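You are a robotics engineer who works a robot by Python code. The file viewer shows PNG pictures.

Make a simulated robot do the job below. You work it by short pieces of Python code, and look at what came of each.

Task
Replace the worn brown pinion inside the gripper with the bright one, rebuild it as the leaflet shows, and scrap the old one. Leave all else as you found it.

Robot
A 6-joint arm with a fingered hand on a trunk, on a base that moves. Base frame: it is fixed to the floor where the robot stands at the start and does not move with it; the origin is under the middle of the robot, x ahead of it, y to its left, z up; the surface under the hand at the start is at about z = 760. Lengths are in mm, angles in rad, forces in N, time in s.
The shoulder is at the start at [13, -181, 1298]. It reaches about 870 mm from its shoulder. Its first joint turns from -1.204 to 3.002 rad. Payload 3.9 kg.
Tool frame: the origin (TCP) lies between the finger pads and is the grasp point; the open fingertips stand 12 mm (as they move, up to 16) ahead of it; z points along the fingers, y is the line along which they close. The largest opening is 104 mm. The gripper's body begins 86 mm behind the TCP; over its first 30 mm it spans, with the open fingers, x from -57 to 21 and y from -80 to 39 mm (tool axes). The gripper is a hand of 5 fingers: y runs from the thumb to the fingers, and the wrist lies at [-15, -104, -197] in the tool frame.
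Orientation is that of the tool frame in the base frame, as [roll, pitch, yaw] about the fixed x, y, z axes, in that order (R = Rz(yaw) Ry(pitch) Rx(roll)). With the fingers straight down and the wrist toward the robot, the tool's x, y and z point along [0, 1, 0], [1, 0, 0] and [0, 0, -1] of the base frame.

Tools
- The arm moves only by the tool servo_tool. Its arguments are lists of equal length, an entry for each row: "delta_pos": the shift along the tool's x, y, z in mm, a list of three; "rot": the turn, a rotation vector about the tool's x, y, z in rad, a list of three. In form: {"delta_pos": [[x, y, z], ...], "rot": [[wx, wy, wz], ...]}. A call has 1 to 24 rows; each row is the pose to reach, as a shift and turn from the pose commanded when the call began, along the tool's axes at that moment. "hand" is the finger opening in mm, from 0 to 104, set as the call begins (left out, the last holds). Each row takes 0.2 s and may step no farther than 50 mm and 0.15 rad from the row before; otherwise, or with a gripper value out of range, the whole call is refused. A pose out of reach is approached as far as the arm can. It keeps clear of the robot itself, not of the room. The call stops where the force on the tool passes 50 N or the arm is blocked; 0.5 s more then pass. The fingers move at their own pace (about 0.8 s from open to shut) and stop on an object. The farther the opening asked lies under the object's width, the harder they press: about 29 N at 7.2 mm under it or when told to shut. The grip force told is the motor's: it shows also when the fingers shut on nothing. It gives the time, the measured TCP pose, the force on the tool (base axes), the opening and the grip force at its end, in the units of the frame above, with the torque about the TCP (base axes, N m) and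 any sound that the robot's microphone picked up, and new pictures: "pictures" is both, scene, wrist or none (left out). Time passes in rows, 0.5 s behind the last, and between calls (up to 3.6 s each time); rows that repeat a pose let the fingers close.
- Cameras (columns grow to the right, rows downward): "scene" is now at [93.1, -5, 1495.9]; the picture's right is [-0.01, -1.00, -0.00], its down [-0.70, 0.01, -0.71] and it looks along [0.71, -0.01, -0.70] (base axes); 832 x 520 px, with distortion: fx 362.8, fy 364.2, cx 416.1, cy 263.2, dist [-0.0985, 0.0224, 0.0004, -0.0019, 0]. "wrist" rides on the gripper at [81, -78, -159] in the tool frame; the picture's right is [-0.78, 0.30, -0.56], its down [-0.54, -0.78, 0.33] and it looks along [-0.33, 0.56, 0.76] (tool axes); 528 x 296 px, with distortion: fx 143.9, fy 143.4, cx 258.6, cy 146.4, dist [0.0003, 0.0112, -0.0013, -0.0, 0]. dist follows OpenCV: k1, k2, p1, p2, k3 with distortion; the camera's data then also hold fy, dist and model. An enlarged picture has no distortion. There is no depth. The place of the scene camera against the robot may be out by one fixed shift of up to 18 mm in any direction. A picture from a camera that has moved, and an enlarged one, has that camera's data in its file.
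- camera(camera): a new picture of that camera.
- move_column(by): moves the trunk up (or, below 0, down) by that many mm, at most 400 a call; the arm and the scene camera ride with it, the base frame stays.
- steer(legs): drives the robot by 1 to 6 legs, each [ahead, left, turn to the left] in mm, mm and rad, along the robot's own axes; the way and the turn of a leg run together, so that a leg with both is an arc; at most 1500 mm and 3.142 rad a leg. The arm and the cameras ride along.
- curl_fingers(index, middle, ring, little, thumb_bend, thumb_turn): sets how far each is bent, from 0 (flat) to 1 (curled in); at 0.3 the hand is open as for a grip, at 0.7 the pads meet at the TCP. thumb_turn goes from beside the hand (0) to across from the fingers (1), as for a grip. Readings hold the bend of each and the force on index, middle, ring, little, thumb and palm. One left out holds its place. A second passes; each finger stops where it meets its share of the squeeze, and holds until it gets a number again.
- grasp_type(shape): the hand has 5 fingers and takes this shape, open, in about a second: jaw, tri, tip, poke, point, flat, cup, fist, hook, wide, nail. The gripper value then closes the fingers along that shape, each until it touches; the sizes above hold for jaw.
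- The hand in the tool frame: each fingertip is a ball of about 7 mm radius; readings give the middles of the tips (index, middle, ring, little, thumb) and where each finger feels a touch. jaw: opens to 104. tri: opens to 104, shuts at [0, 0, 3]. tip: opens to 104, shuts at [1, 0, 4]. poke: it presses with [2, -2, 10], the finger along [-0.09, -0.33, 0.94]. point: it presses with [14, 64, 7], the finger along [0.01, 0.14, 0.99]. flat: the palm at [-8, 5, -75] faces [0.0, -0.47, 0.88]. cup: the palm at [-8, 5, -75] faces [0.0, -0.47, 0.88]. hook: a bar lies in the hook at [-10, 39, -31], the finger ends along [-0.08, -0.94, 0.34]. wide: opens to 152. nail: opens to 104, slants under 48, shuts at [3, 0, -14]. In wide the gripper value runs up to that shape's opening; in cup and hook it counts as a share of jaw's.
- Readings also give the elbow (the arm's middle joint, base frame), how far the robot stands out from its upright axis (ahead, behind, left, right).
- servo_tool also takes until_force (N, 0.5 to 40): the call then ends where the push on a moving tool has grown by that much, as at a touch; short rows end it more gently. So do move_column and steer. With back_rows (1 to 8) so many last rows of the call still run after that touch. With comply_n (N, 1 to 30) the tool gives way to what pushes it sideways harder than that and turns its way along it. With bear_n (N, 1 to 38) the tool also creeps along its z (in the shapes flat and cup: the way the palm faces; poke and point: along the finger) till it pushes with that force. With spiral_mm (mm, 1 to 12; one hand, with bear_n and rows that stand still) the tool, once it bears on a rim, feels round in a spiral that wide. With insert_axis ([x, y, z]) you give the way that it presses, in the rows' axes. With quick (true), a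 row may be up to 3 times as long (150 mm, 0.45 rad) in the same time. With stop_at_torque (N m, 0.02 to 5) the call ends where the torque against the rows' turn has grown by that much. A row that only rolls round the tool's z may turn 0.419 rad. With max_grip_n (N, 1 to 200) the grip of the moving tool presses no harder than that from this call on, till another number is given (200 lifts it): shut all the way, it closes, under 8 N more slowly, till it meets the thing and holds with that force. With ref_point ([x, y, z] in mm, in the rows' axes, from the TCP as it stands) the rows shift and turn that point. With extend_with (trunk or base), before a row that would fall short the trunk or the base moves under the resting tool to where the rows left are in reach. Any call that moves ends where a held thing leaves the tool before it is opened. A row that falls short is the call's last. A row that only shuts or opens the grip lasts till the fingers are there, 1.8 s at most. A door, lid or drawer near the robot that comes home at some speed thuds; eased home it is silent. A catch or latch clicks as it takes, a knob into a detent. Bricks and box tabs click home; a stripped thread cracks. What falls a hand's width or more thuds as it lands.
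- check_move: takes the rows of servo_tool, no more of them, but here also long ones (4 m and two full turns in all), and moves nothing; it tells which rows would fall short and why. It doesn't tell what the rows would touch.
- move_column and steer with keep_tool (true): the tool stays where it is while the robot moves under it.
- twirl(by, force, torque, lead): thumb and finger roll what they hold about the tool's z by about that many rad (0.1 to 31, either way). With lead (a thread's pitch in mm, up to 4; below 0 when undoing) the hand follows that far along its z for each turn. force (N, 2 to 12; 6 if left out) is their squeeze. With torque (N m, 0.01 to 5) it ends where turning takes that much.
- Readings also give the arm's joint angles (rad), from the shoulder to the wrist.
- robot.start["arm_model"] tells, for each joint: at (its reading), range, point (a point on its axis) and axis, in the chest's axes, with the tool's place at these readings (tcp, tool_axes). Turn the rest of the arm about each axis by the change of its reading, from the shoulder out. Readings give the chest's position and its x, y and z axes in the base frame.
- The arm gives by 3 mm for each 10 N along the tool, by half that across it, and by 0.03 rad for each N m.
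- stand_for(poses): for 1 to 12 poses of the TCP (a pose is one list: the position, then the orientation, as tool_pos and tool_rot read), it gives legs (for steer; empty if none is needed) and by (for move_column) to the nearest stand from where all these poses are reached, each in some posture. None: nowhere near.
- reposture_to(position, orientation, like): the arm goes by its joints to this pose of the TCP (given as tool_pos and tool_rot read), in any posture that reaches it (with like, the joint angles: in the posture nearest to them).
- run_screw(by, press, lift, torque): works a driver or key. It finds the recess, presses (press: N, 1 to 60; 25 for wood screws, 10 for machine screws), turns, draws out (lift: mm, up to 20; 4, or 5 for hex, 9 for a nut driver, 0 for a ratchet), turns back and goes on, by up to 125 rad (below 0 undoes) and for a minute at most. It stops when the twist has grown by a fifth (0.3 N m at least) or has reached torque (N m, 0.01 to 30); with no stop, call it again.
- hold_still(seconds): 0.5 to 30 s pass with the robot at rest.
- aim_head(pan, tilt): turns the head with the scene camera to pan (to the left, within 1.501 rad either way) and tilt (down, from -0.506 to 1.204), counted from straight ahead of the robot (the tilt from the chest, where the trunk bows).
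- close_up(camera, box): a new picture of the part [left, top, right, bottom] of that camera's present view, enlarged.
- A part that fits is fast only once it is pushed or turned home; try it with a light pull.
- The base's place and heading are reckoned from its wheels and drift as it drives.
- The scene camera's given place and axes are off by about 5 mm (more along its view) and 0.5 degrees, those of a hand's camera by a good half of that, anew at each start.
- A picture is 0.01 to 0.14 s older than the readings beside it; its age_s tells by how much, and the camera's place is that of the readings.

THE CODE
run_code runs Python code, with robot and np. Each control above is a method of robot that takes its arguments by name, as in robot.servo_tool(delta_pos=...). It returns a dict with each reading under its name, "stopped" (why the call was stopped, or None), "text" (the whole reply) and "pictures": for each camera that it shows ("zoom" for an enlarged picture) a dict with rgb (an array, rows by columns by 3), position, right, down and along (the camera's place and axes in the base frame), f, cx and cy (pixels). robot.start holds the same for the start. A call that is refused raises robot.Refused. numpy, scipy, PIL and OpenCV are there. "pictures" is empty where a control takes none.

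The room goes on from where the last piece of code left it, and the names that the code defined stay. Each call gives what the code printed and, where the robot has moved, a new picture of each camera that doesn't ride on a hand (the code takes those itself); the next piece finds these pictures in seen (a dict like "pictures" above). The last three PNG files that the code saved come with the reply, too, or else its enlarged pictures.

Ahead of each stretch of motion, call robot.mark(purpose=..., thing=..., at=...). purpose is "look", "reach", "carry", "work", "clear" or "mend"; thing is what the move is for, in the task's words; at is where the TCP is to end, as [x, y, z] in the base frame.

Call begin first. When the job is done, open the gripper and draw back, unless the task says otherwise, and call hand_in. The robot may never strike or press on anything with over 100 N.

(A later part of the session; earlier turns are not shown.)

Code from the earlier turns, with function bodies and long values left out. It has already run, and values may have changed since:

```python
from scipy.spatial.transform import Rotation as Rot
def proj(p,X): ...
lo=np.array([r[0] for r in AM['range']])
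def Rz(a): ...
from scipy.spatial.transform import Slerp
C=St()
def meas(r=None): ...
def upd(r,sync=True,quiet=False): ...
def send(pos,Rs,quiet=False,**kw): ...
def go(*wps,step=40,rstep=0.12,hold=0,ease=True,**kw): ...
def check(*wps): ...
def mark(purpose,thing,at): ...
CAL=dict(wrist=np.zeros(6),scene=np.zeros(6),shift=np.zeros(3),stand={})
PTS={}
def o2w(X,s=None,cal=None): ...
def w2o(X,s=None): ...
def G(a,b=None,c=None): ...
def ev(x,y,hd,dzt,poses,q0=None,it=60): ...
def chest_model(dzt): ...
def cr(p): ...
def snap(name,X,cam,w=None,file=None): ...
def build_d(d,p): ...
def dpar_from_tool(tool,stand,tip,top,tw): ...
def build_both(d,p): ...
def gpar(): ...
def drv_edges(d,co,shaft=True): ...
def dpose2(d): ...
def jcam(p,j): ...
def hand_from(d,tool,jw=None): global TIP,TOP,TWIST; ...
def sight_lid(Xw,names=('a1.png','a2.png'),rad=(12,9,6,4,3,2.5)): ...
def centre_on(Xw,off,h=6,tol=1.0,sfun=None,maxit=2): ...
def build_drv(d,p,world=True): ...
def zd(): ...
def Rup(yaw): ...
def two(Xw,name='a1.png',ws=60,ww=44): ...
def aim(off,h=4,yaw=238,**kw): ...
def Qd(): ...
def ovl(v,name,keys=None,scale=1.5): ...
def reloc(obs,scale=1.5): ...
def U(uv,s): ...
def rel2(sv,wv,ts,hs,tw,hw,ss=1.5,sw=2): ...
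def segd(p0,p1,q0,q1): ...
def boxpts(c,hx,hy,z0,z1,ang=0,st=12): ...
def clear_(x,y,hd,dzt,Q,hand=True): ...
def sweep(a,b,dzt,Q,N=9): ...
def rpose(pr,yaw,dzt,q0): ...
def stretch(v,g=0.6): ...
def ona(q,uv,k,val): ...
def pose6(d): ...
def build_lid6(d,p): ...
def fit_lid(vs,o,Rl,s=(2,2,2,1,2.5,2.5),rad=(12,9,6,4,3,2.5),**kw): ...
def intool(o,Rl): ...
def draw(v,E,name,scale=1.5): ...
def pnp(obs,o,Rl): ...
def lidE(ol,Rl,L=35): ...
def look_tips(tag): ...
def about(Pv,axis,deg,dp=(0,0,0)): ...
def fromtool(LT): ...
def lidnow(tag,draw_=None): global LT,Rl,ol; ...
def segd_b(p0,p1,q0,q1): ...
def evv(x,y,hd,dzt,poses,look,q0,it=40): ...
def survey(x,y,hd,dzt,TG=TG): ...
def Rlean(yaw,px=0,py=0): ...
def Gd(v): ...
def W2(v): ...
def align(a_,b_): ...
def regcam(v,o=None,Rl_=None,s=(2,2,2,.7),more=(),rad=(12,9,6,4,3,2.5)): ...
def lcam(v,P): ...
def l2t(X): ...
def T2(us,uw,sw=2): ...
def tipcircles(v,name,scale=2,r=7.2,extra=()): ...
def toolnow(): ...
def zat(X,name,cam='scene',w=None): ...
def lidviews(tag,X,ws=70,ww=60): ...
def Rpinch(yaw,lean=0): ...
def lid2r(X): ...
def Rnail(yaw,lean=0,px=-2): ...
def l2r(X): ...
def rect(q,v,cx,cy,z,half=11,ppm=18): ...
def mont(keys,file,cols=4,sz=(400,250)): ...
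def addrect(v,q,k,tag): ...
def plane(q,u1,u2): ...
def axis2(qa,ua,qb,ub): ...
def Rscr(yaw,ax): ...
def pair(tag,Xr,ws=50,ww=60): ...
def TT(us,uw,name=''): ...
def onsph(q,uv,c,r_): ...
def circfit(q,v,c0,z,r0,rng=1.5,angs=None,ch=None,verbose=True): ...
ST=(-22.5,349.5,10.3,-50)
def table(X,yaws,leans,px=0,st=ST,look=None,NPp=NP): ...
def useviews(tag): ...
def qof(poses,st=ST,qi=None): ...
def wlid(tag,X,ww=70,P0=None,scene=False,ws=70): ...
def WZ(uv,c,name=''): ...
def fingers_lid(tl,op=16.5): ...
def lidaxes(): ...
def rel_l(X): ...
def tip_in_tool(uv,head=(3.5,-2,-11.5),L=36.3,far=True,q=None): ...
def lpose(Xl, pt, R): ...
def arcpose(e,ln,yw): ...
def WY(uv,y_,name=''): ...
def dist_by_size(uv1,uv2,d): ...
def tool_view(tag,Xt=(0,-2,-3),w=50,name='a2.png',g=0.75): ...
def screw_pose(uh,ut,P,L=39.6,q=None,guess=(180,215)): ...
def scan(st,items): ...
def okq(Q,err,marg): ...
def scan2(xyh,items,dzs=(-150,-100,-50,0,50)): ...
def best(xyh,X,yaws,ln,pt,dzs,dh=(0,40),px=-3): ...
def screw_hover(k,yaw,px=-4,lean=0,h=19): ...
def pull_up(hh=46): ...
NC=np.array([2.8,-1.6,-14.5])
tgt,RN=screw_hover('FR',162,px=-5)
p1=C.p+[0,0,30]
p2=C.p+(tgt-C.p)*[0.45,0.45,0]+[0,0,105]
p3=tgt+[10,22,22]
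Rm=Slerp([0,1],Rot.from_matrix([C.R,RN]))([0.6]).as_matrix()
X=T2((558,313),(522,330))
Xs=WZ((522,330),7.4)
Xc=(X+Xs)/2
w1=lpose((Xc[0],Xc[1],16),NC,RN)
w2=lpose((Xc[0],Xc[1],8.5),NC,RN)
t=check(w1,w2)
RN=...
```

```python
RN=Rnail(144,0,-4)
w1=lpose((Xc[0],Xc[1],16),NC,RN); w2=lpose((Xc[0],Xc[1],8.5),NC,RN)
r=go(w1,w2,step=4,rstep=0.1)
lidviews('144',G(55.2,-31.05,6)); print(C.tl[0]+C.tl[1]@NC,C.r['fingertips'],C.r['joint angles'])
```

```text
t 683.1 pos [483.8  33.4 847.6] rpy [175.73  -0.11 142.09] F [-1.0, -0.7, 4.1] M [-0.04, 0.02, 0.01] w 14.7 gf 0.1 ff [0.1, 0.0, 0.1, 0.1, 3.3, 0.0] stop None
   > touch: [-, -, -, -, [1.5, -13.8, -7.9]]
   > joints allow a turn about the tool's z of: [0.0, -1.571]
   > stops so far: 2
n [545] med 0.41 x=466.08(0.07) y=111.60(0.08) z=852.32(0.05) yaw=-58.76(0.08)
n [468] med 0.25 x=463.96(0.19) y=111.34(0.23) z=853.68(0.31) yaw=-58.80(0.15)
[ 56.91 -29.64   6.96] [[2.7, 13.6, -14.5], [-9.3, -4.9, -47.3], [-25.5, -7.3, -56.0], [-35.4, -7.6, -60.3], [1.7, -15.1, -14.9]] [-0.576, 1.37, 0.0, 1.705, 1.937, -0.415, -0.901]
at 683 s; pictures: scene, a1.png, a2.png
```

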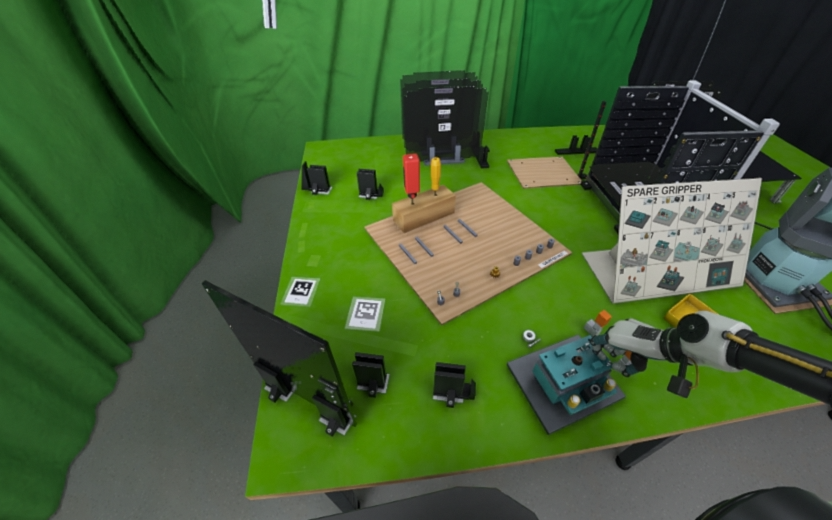

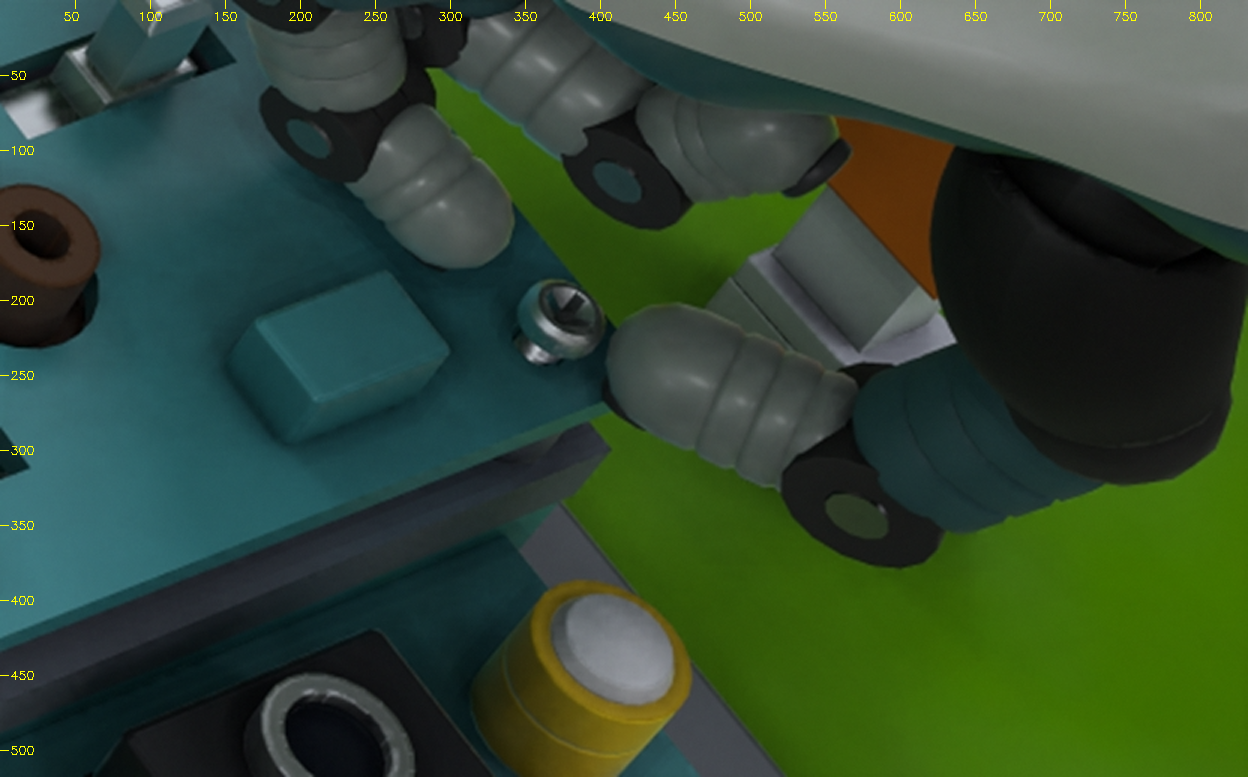

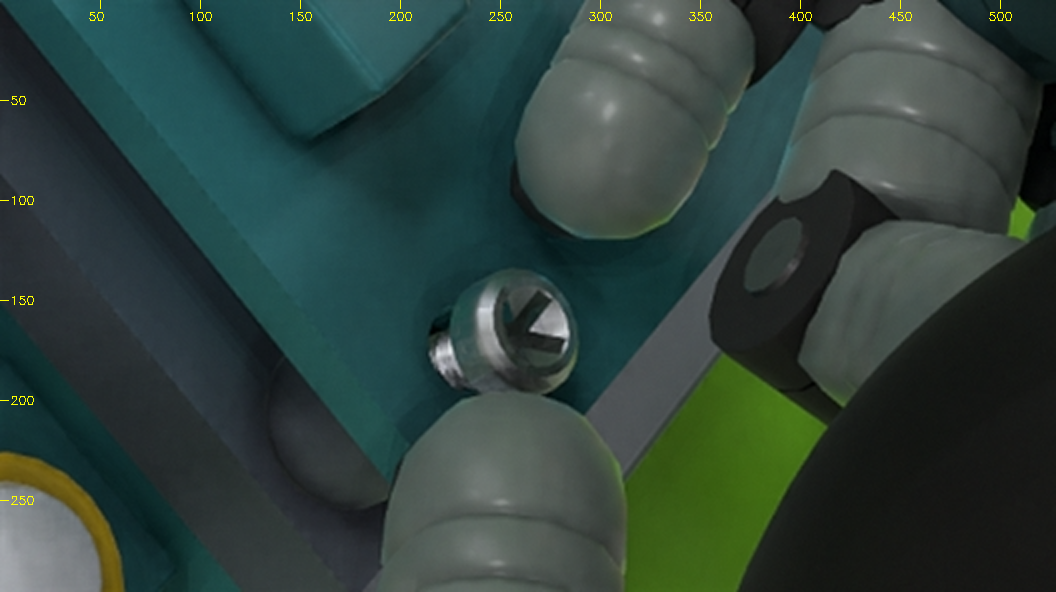

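```python
X=T2((567,306),(535,325)); hx=l2t((X[0],X[1],7.0)); print(hx)
p_,R_=meas(); C.p=C.p+[0,0,0.7]
r=go((C.p-[0,0,0.7]+C.R@[hx[0]-2.9,hx[1]+1.6,-0.6],),hold=0) if False else None
C.p=C.p-[0,0,0.7]
r=go((C.p+C.R@[hx[0]-2.9,hx[1]+1.6,-0.6],),hold=3,hand=0,max_grip_n=11.5,bear_n=2.2)
print(C.r['fingertips'][0],C.r['fingertips'][4])
mark('work','lid screw (front right)',C.p)
Pv=C.p+C.R@np.array([3.5,-1.5,-12.])
ws=[about(Pv,[0,0,1.],a_,dp=(0,0,z_)) for a_,z_ in ((4,.8),(9,1.4),(14,2.0),(17,2.8),(17,4.5),(17,6))]
r=send([w_[0] for w_ in ws],[w_[1] for w_ in ws],hand=0,max_grip_n=8)
lidviews('145',G(55.2,-31.05,8)); print(C.tl[0]+C.tl[1]@NC,C.r['fingertips'])
```

```text
lid [ 55.9 -30.5   7.2] tool [  4.1  -2.  -14.8] err 0.0
[  4.07  -2.04 -14.57]
t 684.4 pos [483.9  33.7 847.6] rpy [175.61   0.06 142.15] F [0.7, 0.2, 5.1] M [0.12, -0.02, 0.0] w 4.3 gf 11.3 ff [11.8, 0.1, 0.1, 0.1, 8.8, 0.1] stop None
   > mean force: [0.59, -0.15, 0.91]
   > touch: [[4.9, 2.9, -11.0], -, -, -, [3.3, -5.7, -14.7]]
   > joints allow a turn about the tool's z of: [0.0, -1.571]
   > stops so far: 2
[4.6, 6.8, -14.2] [3.0, -11.1, -16.7]
t 686.3 pos [483.5  36.1 851.7] rpy [175.55   0.11 159.34] F [-1.1, -0.1, -0.1] M [-0.04, -0.01, -0.01] w 2.2 gf 3.2 ff [5.8, 0.0, 0.0, 0.0, 3.9, 0.0] stop None
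   > touch: [[1.3, 2.3, -9.4], -, -, -, [2.1, -6.3, -13.5]]
   > joints allow a turn about the tool's z of: [0.524, -1.222]
   > stops so far: 2
n [551] med 0.40 x=465.64(0.07) y=111.94(0.08) z=852.32(0.05) yaw=-58.66(0.08)
n [422] med 0.21 x=465.78(0.21) y=112.92(0.36) z=852.94(0.42) yaw=-58.77(0.16)
[ 54.59 -29.64  12.73] [[3.9, 6.3, -13.2], [-7.8, -3.9, -56.5], [-25.5, -4.7, -62.4], [-37.2, -6.3, -67.8], [3.0, -11.1, -16.7]]
at 686 s; pictures: scene, a1.png, a2.png
```

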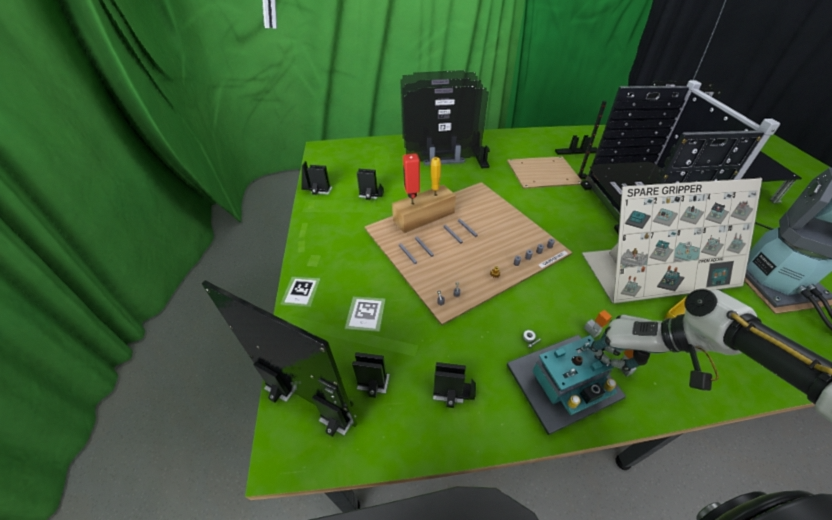

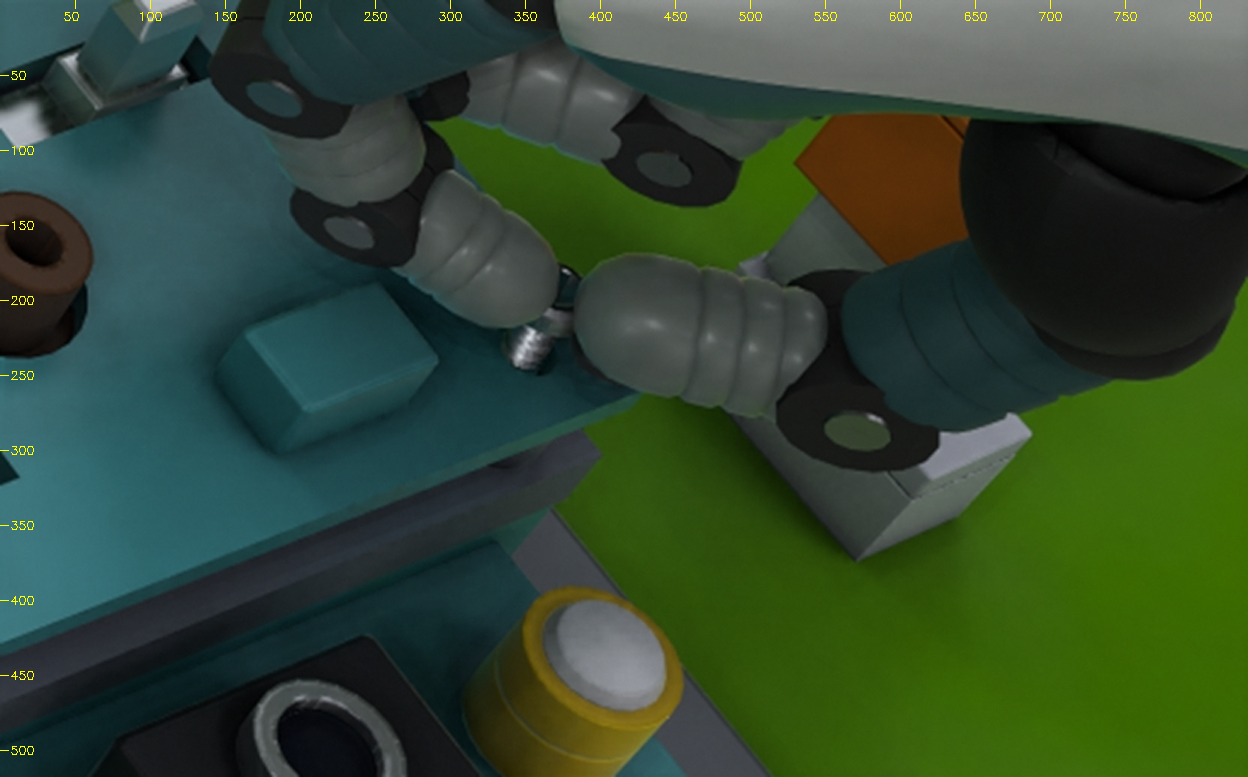

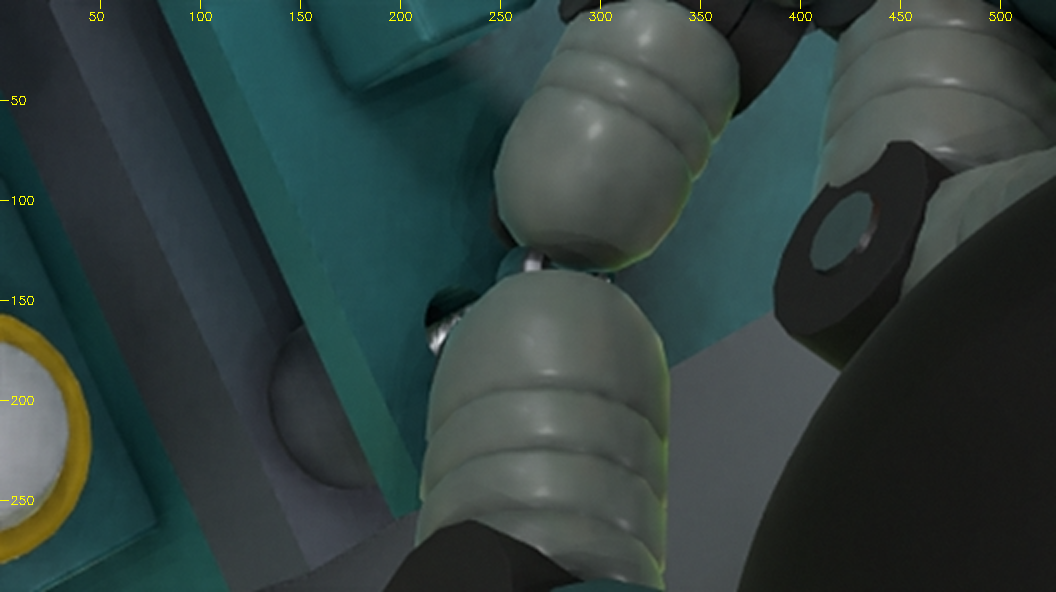

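```python
mark('carry','lid screw (front right)',C.p+[0,0,38])
sh=C.R@np.array([-2.2,-0.3,0]); sh[2]=0
pos=[C.p+sh*0.6+[0,0,1.5],C.p+sh+[0,0,5],C.p+sh+[0,0,11],C.p+sh*0.9+[0,0,18],C.p+sh*0.8+[0,0,26],C.p+sh*0.8+[0,0,33],C.p+sh*0.8+[0,0,37]]
r=send(pos,[C.R]*len(pos),hand=0,max_grip_n=3.5)
lidviews('146',G(55.2,-31.05,28),ws=90,ww=80); print(C.r['fingertips'])
```

```text
t 688.7 pos [484.4  33.1 888.3] rpy [175.55   0.11 159.22] F [-0.8, -0.2, -0.2] M [-0.02, 0.01, 0.01] w 2.1 gf 3.0 ff [3.3, 0.1, 0.1, 0.1, 3.1, 0.0] stop None
   > touch: [[1.9, 2.2, -11.1], -, -, -, [1.4, -4.8, -10.5]]
   > joints allow a turn about the tool's z of: [0.0, -1.047]
   > stops so far: 2
n [610] med 0.44 x=466.00(0.07) y=111.41(0.08) z=852.32(0.05) yaw=-58.20(0.08)
n [498] med 0.18 x=465.93(0.19) y=112.42(0.26) z=852.69(0.40) yaw=-58.30(0.15)
[[4.4, 6.0, -13.1], [-8.3, -4.0, -54.3], [-24.6, -5.4, -61.5], [-37.3, -6.9, -67.2], [3.1, -10.9, -14.9]]
at 689 s; pictures: scene, a1.png, a2.png
```

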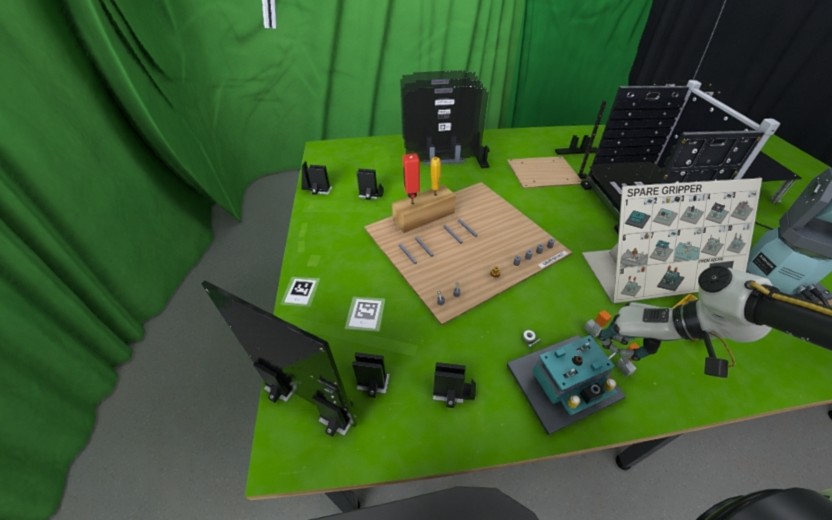

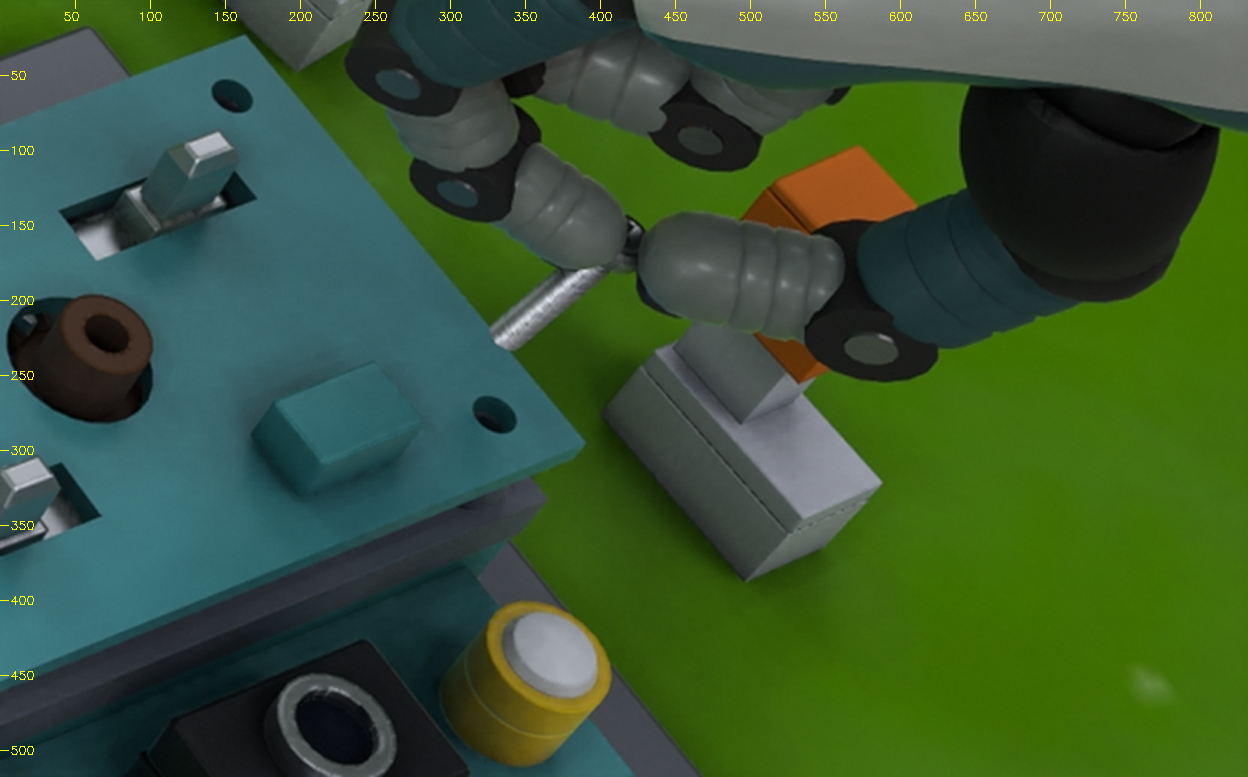

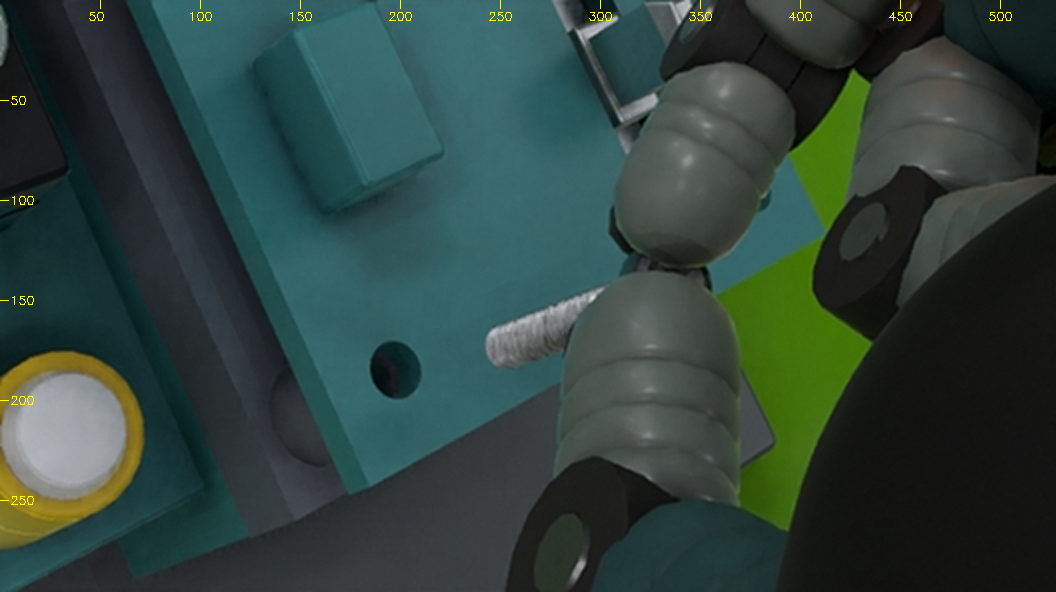

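```python
print(C.r['time_s'],C.r['grip_width'],C.r['grasp_force'])
Xt=T2((503,338),(503,347))
dl=axis2(C.qs,(U((503,338),1.5),U((590,275),1.5)),C.qw,(U((503,347),2),U((597,308),2)))
STIP=l2t(Xt); SAX=dl@C.tl[1]; print('axis',SAX,'under head',STIP-35*SAX)
H1=w2o(PTS['h1']); a=snap('sh1',H1,'scene',w=70); ovl(a,'a1.png',keys=['x']); print(H1,proj(cr(a),H1)*1.5)
Rh=Rz(CAL['stand'][C.stand][2])
for yw in (90,100,110,120):
    RS=Rscr(yw,SAX); tg=H1+[0,0,10]-RS@STIP
    out=[]
    for dz in (-110,-130,-150,-170):
        st=(-24.3,352.6,23.4,dz); ps=[(o2w(tg),Rh@RS),(o2w(tg-[0,0,28]),Rh@RS)]
        Q,err,marg,sv,vis,el=evv(*st,ps,[PTS['h1']]*2,np.array([[.7,0,0,1,.3,-1,0.]]*2),it=60)
        out.append((dz,err.max().round(1),Q[1,3].round(2),Q[:,1].min().round(2),int(vis.min()),clear_(*st,Q[1],hand=False)))
    print(yw,out)
```

```text
688.7 2.1 3.0
lid [ 58.3 -23.7   9.9] tool [-1.4 -0.5 25.2] err 0.3
axis [-0.1   0.05  0.99] under head [ 1.94 -2.23 -9.61]
[819.52 197.41 792.9 ] [569.29 358.29]
90 [(-110, np.float64(16.6), np.float64(0.38), np.float64(0.31), 0, {'grip': 84}), (-130, np.float64(8.7), np.float64(0.12), np.float64(0.31), -4, {}), (-150, np.float64(0.8), np.float64(0.22), np.float64(0.32), -4, {}), (-170, np.float64(0.0), np.float64(0.59), np.float64(0.34), 8, {'A': 64, 'grip': 45})]
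100 [(-110, np.float64(21.9), np.float64(0.36), np.float64(0.33), 8, {}), (-130, np.float64(14.2), np.float64(0.42), np.float64(0.34), 11, {'grip': 78}), (-150, np.float64(7.2), np.float64(0.15), np.float64(0.35), 5, {}), (-170, np.float64(0.0), np.float64(0.46), np.float64(0.36), 12, {'A': 85, 'grip': 64})]
110 [(-110, np.float64(28.7), np.float64(0.34), np.float64(0.35), 14, {}), (-130, np.float64(22.1), np.float64(0.39), np.float64(0.36), 16, {'grip': 86}), (-150, np.float64(14.9), np.float64(0.44), np.float64(0.37), 19, {'grip': 74}), (-170, np.float64(6.0), np.float64(0.17), np.float64(0.38), 18, {})]
120 [(-110, np.float64(36.2), np.float64(0.32), np.float64(0.37), 21, {}), (-130, np.float64(31.5), np.float64(0.37), np.float64(0.38), 22, {}), (-150, np.float64(24.9), np.float64(0.43), np.float64(0.39), 24, {'grip': 80}), (-170, np.float64(15.7), np.float64(0.13), np.float64(0.4), 27, {})]
at 689 s; pictures: a1.png
```

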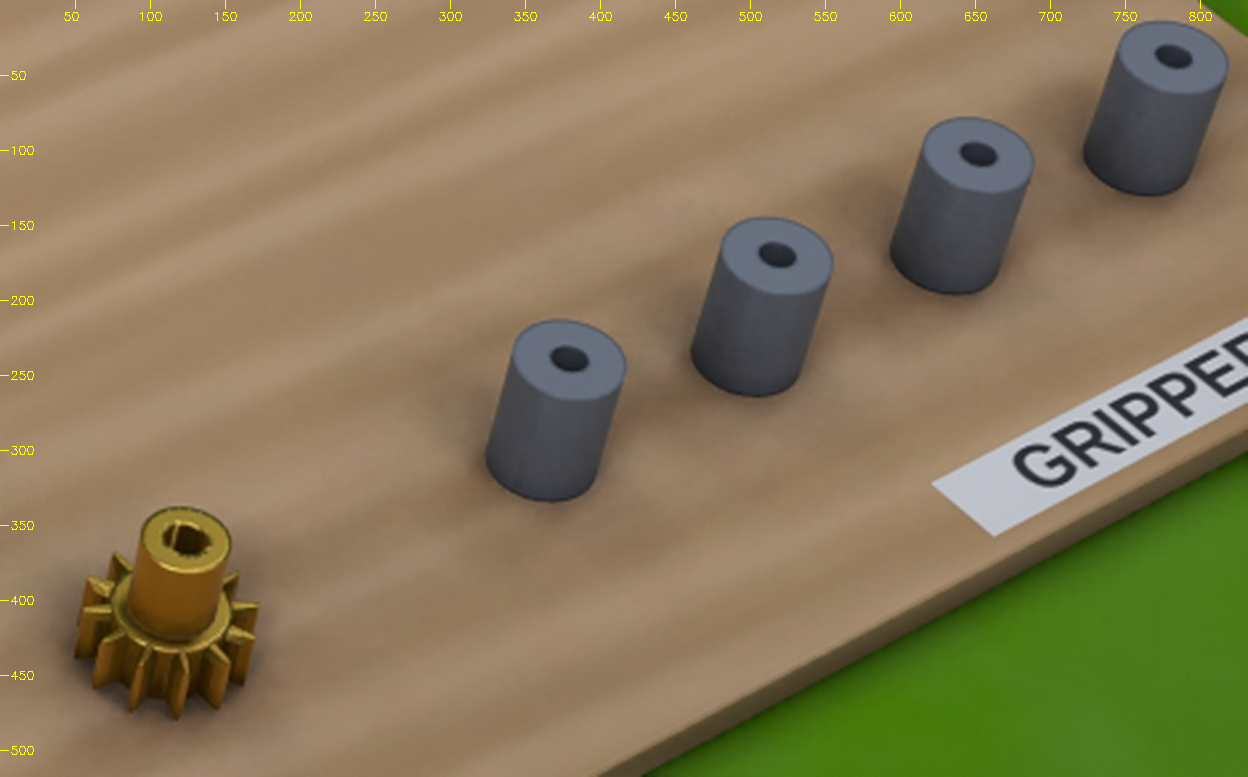

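```python
RS=Rscr(92,SAX)@Rot.from_rotvec([np.radians(-3),0,0]).as_matrix()
DZ=-190
tg=H1+[0,0,20]-RS@STIP
hi=tg+[0,0,-DZ]
Rm=Slerp([0,1],Rot.from_matrix([C.R,RS]))([0.12,0.6]).as_matrix()
p1=C.p+(hi-C.p)*[0.12,0.15,0.18]; p2=C.p+(hi-C.p)*[0.6,0.62,0.65]
t=check((p1,Rm[0]),(p2,Rm[1]),(hi,RS),(hi-[0,0,40],RS))
st=(-24.3,352.6,23.4,10+DZ)
Q,err,marg,sv,el=ev(*st,[(o2w(tg),Rh@RS),(o2w(tg-[0,0,38]),Rh@RS)],np.array([[.7,0,0,1,.3,-1,0.]]*2)); print(Q.round(2),err,clear_(*st,Q,hand=False))
if 'every row' in t and err.max()<.5:
    mark('carry','lid screw (front right)',tg)
    r=go((p1,Rm[0]),(p2,Rm[1]),(hi,RS),step=38,rstep=0.13,hand=0,max_grip_n=2.6)
    if not r['stopped'] and r['finger forces'][0]>0.5:
        r=upd(robot.move_column(by=DZ))
    pair('147',H1+[0,0,15],ws=70,ww=80); print(C.p,C.tl[0],C.r['fingertips'])
```

```text
would fall short: row 3, 4 (row 3: the arm is stretched; short by 7.0 mm and 0.017 rad; the last pose is in reach with the trunk moved by -50.0 mm; with extend_with the robot looks for a place from which the rows are in reach)
Traceback (most recent call last):
  File "code302", line 9, in <module>
    Q,err,marg,sv,el=ev(*st,[(o2w(tg),Rh@RS),(o2w(tg-[0,0,38]),Rh@RS)],np.array([[.7,0,0,1,.3,-1,0.]]*2)); print(Q.round(2),err,clear_(*st,Q,hand=False))
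                     ~~^^^^^^^^^^^^^^^^^^^^^^^^^^^^^^^^^^^^^^^^^^^^^^^^^^^^^^^^^^^^^^^^^^^^^^^^^^^^^^^^^^
  File "code65", line 7, in ev
    Q,err,marg,pt=ikb(Pc,Rt,q0,it=it); p,R,ax,pt=fkb(Q)
                  ~~~^^^^^^^^^^^^^^^^
  File "code12", line 19, in ikb
    Q[:,idx]=np.clip(Q[:,idx]+dq,lo[idx],hi[idx])
                                         ~~^^^^^
IndexError: index 3 is out of bounds for axis 0 with size 3
at 689 s; pictures: scene
```

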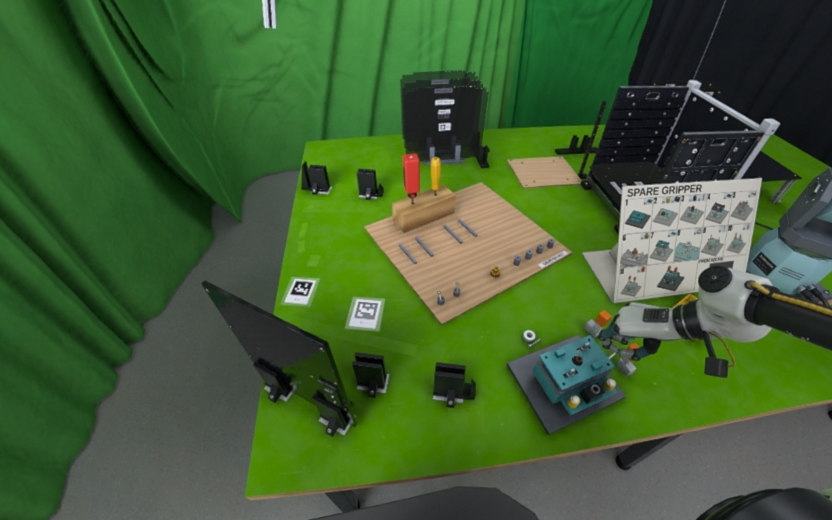

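```python
am=robot.start['arm_model']; print(am.keys()); print(lo)
hi=np.array(am['range'],float)[:,1]; print(hi, np.array(am['range'],float)[:,0])
Q,err,marg,sv,el=ev(*st,[(o2w(tg),Rh@RS),(o2w(tg-[0,0,38]),Rh@RS)],np.array([[.7,0,0,1,.3,-1,0.]]*2)); print(Q.round(2),err,clear_(*st,Q,hand=False))
print(chest_model(10)[0],chest_model(-180)[0])
up=tg+[-45,0,-DZ+8]
p1=C.p+(up-C.p)*[0.12,0.15,0.18]; p2=C.p+(up-C.p)*[0.6,0.62,0.65]
t=check((p1,Rm[0]),(p2,Rm[1]),(up,RS))
Q2,err2,_,_,_=ev(*st,[(o2w(up+[0,0,DZ]),Rh@RS)],np.array([[.7,0,0,1,.3,-1,0.]])); print(Q2.round(2),clear_(*st,Q2,hand=False))
```

```text
dict_keys(['at', 'range', 'point', 'axis', 'slides', 'tcp', 'tool_axes'])
[-1.15 -0.4   0.    0.03 -2.86 -2.01 -3.  ]
[2.97 2.57 0.   2.51 2.86 2.01 3.  ] [-1.15 -0.4   0.    0.03 -2.86 -2.01 -3.  ]
[[ 1.15  0.37  0.    0.86  0.21 -1.23  0.16]
 [ 1.12  0.36  0.    0.8   0.21 -1.14  0.15]] [0. 0.] {'A': 46, 'grip': 13}
[ -25.5   -5.  1307. ] [  12.49   -5.   1114.02]
every row is in reach
[[ 0.95  0.41  0.    1.24  0.26 -1.41  0.25]] {'A': 56, 'grip': -8}
at 689 s; pictures: scene
```

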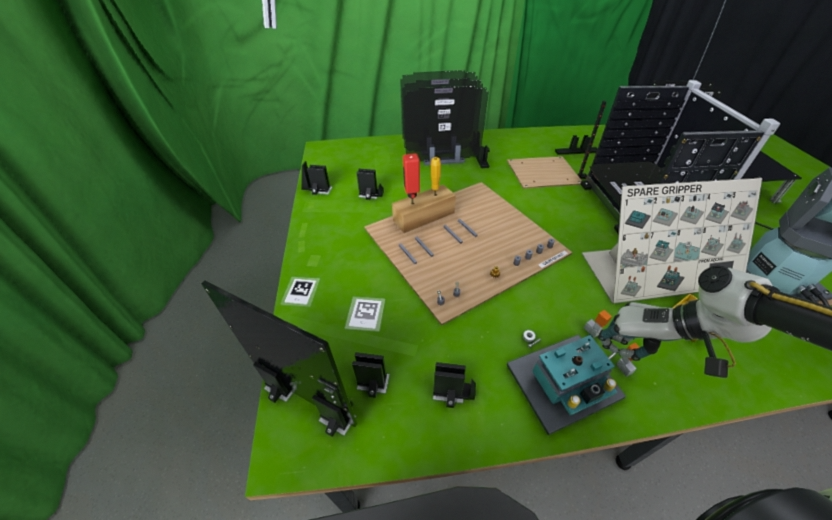

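```python
import inspect
from PIL import Image
s=robot.camera(camera='scene')['pictures']['scene']; Image.fromarray(s['rgb']).resize((1248,780)).save('a1.png')
w=robot.camera(camera='wrist')['pictures']['wrist']; Image.fromarray(w['rgb']).resize((1056,592)).save('a2.png')
```

```text
at 689 s; pictures: a1.png, a2.png
```

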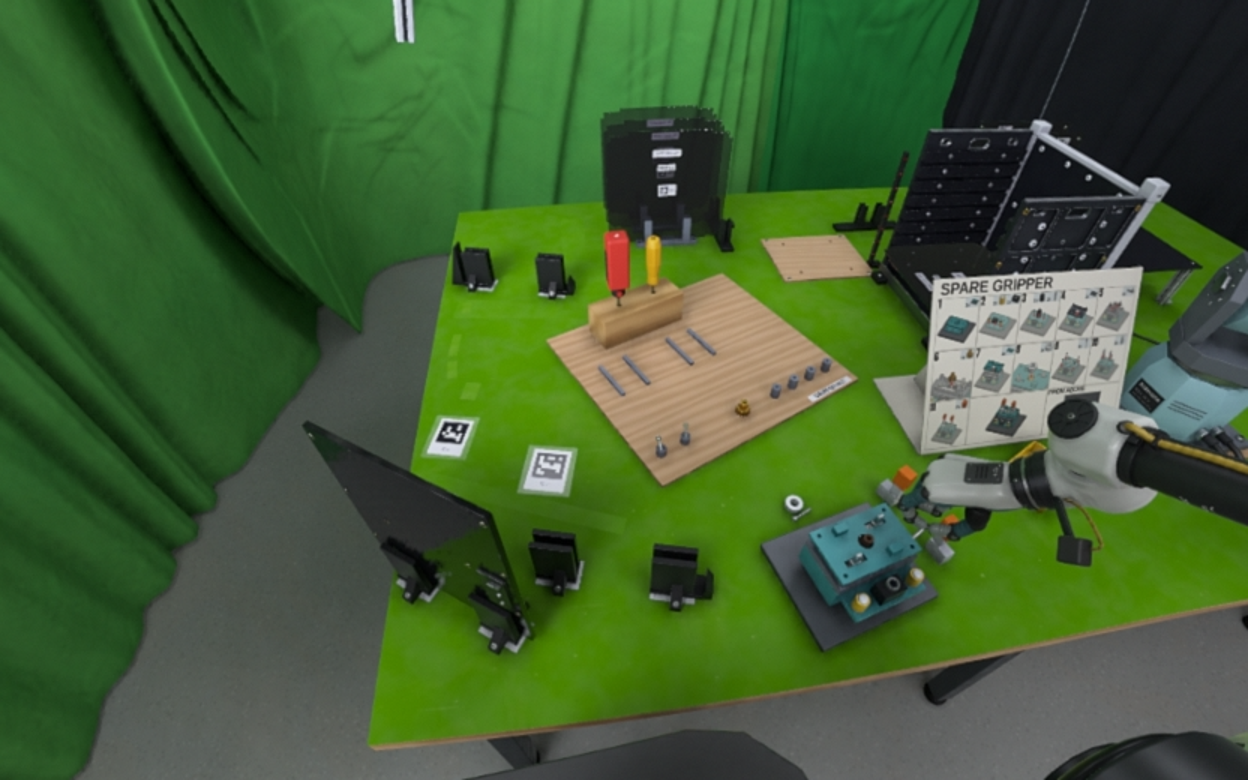

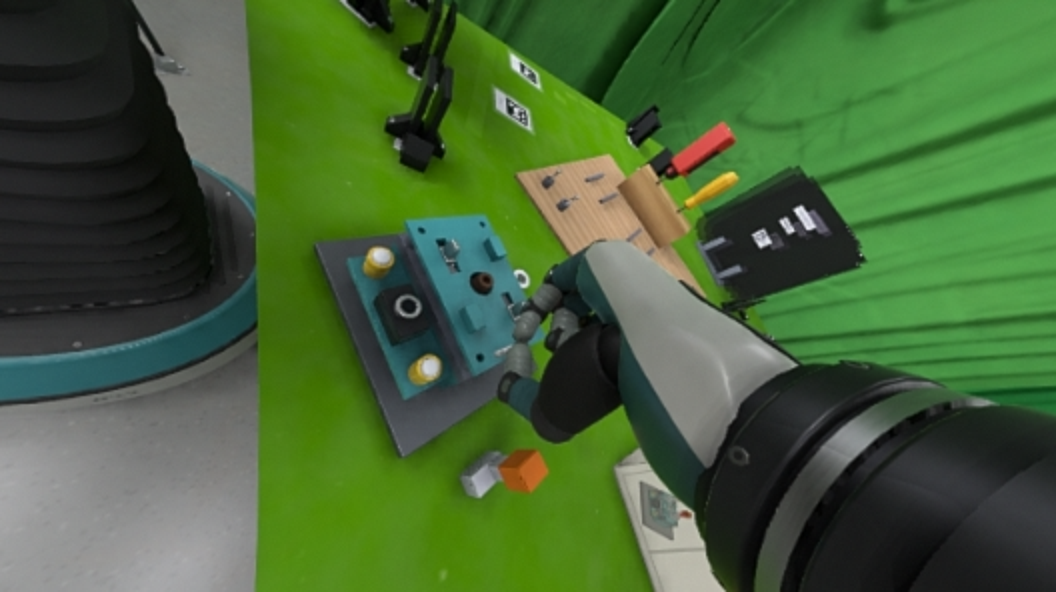

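```python
print('RS',Rot.from_matrix(RS).as_euler('xyz',degrees=True),'tg',tg,'up',up,'p1',p1,'p2',p2,'DZ',DZ, 'STIP',STIP,'SAX',SAX,'H1',H1)
print(C.r['text'])
print(CAL['stand'][C.stand], ST)
```

```text
RS [179.93  -5.54  90.01] tg [819.95 196.42 838.1 ] up [ 774.95  196.42 1036.1 ] p1 [520.1   58.45 916.79] p2 [659.11 134.74 985.18] DZ -190 STIP [-1.44 -0.45 25.18] SAX [-0.1   0.05  0.99] H1 [819.52 197.41 792.9 ]
time_s: 688.7
tool_pos: [484.4, 33.1, 888.3]
tool_rot: [3.064, 0.002, 2.779]
force: [-0.8, -0.2, -0.2]
moment: [-0.02, 0.01, 0.01]
grip_width: 2.1
grasp_force: 3.0
shape: nail
bend: [0.76, 0.97, 0.99, 1.0, 0.5, 1.0]
finger forces: [3.3, 0.1, 0.1, 0.1, 3.1, 0.0]
fingertips: [[4.4, 6.0, -13.1], [-8.3, -4.0, -54.3], [-24.6, -5.4, -61.5], [-37.3, -6.9, -67.2], [3.1, -10.9, -14.9]]
touch: [[1.9, 2.2, -11.1], -, -, -, [1.4, -4.8, -10.5]]
joint angles: [-0.51, 1.499, 0.0, 1.618, 2.299, -0.681, -1.344]
elbow: [208.9, -112.8, 1272.2]
joints allow a turn about the tool's z of: [0.0, -1.047]
trunk travel left (down, up): [-410.0, 48.0]
robot x, y, heading: [-3.4, 353.5, 0.376]
stands out: [396.0, 298.0, 284.0, 633.0]
chest position: [-29.0, 336.5, 1307.1]
chest axes: [[0.9311, 0.3647, -0.0069], [-0.3647, 0.9311, 0.0044], [0.008, -0.0016, 1.0]]
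head pan, tilt: [-0.201, 0.798]
stops so far: 2
[-20.91  -0.9    0.03] (-22.5, 349.5, 10.3, -50)
at 689 s; pictures: none, as the robot has not moved
```

```python
st3=(-24.3,352.6,23.4)
RSw=Rz(CAL['stand'][C.stand][2])@RS
for dzt in (-150,-160,-170,-180):
    for d in ([0,0,25],[0,0,0],[0,0,-32],[-25,0,25],[-45,0,25]):
        Xw=o2w(tg+np.array(d,float))
        Q,err,marg,sv,el=ev(*st3,dzt,[(Xw,RSw)],np.array([[.4,.5,0,.8,.4,-1.4,0.3]]),it=80)
        print(dzt,d,'err %.1f marg %.2f sv %.0f'%(err[0],marg[0],sv[0]),Q[0].round(2),clear_(*st3,dzt,Q[0],hand=False))
```

```text
-150 [0, 0, 25] err 0.0 marg 0.70 sv 48 [ 1.17  0.35  0.    0.73  0.19 -1.16  0.14] {'A': 82, 'grip': 72}
-150 [0, 0, 0] err 0.0 marg 0.64 sv 43 [ 1.15  0.35  0.    0.68  0.19 -1.09  0.13] {'A': 78, 'grip': 62}
-150 [0, 0, -32] err 0.0 marg 0.54 sv 34 [ 1.15  0.34  0.    0.58  0.2  -0.99  0.12] {'A': 73, 'grip': 52}
-150 [-25, 0, 25] err 0.0 marg 0.73 sv 71 [ 1.02  0.37  0.    0.99  0.22 -1.27  0.19] {'A': 65, 'grip': 44}
-150 [-45, 0, 25] err 0.0 marg 0.66 sv 83 [ 0.93  0.39  0.    1.15  0.24 -1.34  0.23] {'A': 64, 'grip': 26}
-160 [0, 0, 25] err 0.0 marg 0.75 sv 53 [ 1.17  0.36  0.    0.79  0.2  -1.2   0.15] {'A': 72, 'grip': 61}
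-160 [0, 0, 0] err 0.0 marg 0.71 sv 50 [ 1.14  0.35  0.    0.75  0.2  -1.14  0.14] {'A': 67, 'grip': 50}
-160 [0, 0, -32] err 0.0 marg 0.64 sv 43 [ 1.13  0.35  0.    0.67  0.2  -1.05  0.13] {'A': 63, 'grip': 38}
-160 [-25, 0, 25] err 0.0 marg 0.70 sv 73 [ 1.03  0.38  0.    1.03  0.22 -1.31  0.2 ] {'A': 60, 'grip': 34}
-160 [-45, 0, 25] err 0.0 marg 0.63 sv 84 [ 0.95  0.39  0.    1.18  0.24 -1.38  0.24] {'A': 61, 'grip': 15}
-170 [0, 0, 25] err 0.0 marg 0.76 sv 57 [ 1.17  0.37  0.    0.84  0.2  -1.25  0.15] {'A': 64, 'grip': 51}
-170 [0, 0, 0] err 0.0 marg 0.76 sv 55 [ 1.14  0.36  0.    0.81  0.2  -1.19  0.15] {'A': 59, 'grip': 40}
-170 [0, 0, -32] err 0.0 marg 0.71 sv 50 [ 1.12  0.35  0.    0.75  0.21 -1.1   0.15] {'A': 54, 'grip': 26}
-170 [-25, 0, 25] err 0.0 marg 0.66 sv 76 [ 1.05  0.39  0.    1.07  0.23 -1.35  0.21] {'A': 55, 'grip': 23}
-170 [-45, 0, 25] err 0.0 marg 0.59 sv 85 [ 0.96  0.4   0.    1.22  0.25 -1.41  0.25] {'A': 58, 'grip': 5}
-180 [0, 0, 25] err 0.0 marg 0.72 sv 61 [ 1.18  0.37  0.    0.89  0.21 -1.29  0.16] {'A': 58, 'grip': 41}
-180 [0, 0, 0] err 0.0 marg 0.77 sv 59 [ 1.15  0.37  0.    0.86  0.21 -1.23  0.16] {'A': 52, 'grip': 29}
-180 [0, 0, -32] err 0.0 marg 0.76 sv 56 [ 1.12  0.36  0.    0.81  0.21 -1.15  0.16] {'A': 47, 'grip': 15}
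-180 [-25, 0, 25] err 0.0 marg 0.62 sv 77 [ 1.06  0.39  0.    1.11  0.23 -1.39  0.21] {'A': 52, 'grip': 13}
-180 [-45, 0, 25] err 0.0 marg 0.56 sv 86 [ 0.98  0.41  0.    1.25  0.26 -1.45  0.25] {'A': 57, 'grip': -4}
at 689 s; pictures: none, as the robot has not moved
```

```python
DZ=-165
for dx in (-20,-30,-40):
    up=tg+np.array([dx,0,175.])
    Q,err,marg,sv,el=ev(*st3,10,[(o2w(up),RSw)],np.array([[.4,.5,0,.8,.4,-1.4,0.3]]),it=80); print(dx,err,marg,sv,Q.round(2))
    check((p1,Rm[0]),(p2,Rm[1]),(up,RS))
```

```text
-20 [0.] [0.6] [39.79] [[ 1.09  0.33  0.    0.64  0.17 -1.09  0.14]]
every row is in reach
-30 [0.] [0.74] [52.51] [[ 1.02  0.34  0.    0.77  0.18 -1.15  0.16]]
every row is in reach
-40 [0.] [0.74] [62.43] [[ 0.96  0.34  0.    0.88  0.19 -1.2   0.19]]
every row is in reach
at 689 s; pictures: scene
```

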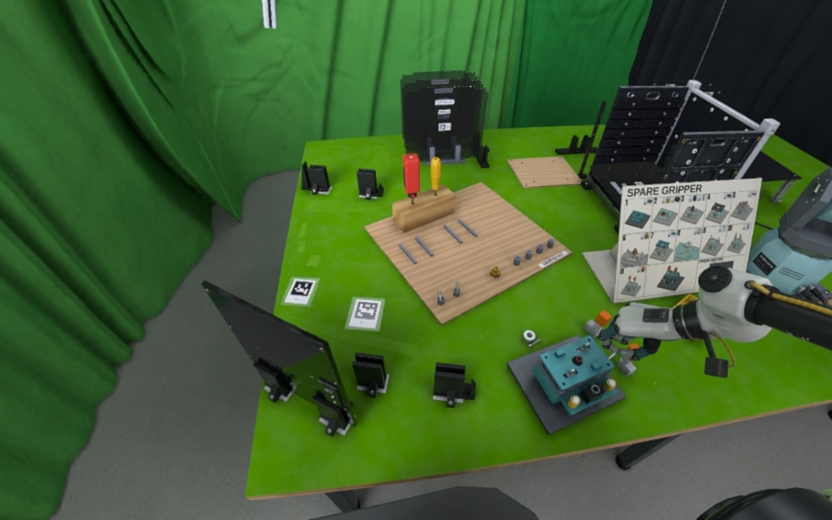

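```python
up=tg+np.array([-15,0,172.])
mark('carry','lid screw',tg)
r=go((p1,Rm[0]),(p2,Rm[1]),(up,RS),step=38,rstep=0.13,hand=0,max_grip_n=2.6)
if not r['stopped']:
    r=upd(robot.move_column(by=DZ))
print(r['text'])
pair('h1a',H1+[-5,0,18],ws=45,ww=60)
```

```text
t 692.2 pos [ 803.9  196.2 1010.1] rpy [179.85  -5.61  90.24] F [0.3, 0.5, -0.3] M [0.0, 0.03, -0.02] w 0.9 gf 2.2 ff [3.4, 0.0, 0.0, 0.0, 2.3, 0.0] stop None
   > touch: [[0.7, -0.4, -8.5], -, -, -, [0.3, -4.8, -7.6]]
   > joints allow a turn about the tool's z of: [0.524, -0.175]
   > stops so far: 2
t 695.0 pos [802.4 196.3 843.8] rpy [179.97  -5.5   90.13] F [0.6, -0.1, -0.4] M [-0.02, 0.0, 0.01] w 1.0 gf 2.5 ff [3.6, 0.0, 0.0, 0.0, 2.3, 0.0] stop None
   > touch: [[1.3, 1.4, -8.6], -, -, -, [0.0, -5.2, -7.9]]
   > stops so far: 2
time_s: 695.0
tool_pos: [802.4, 196.3, 843.8]
tool_rot: [3.141, -0.096, 1.573]
force: [0.6, -0.1, -0.4]
moment: [-0.02, 0.0, 0.01]
grip_width: 1.0
grasp_force: 2.5
shape: nail
bend: [0.76, 0.97, 0.99, 0.99, 0.5, 1.0]
finger forces: [3.6, 0.0, 0.0, 0.0, 2.3, 0.0]
fingertips: [[3.7, 6.3, -13.0], [-7.5, -3.8, -53.0], [-25.4, -5.9, -60.9], [-36.1, -6.2, -65.9], [2.7, -9.9, -14.9]]
touch: [[1.3, 1.4, -8.6], -, -, -, [0.0, -5.2, -7.9]]
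joint angles: [1.056, 0.361, 0.0, 0.929, 0.208, -1.234, 0.178]
elbow: [392.3, 188.9, 971.7]
trunk travel left (down, up): [-245.0, 213.0]
robot x, y, heading: [-3.4, 353.5, 0.376]
stands out: [745.0, 298.0, 284.0, 514.0]
chest position: [0.1, 352.2, 1138.4]
chest axes: [[0.924, 0.3623, -0.1223], [-0.3647, 0.9311, 0.003], [0.115, 0.0418, 0.9925]]
head pan, tilt: [-0.201, 0.798]
stops so far: 2
at 695 s; pictures: scene, a1.png, a2.png
```

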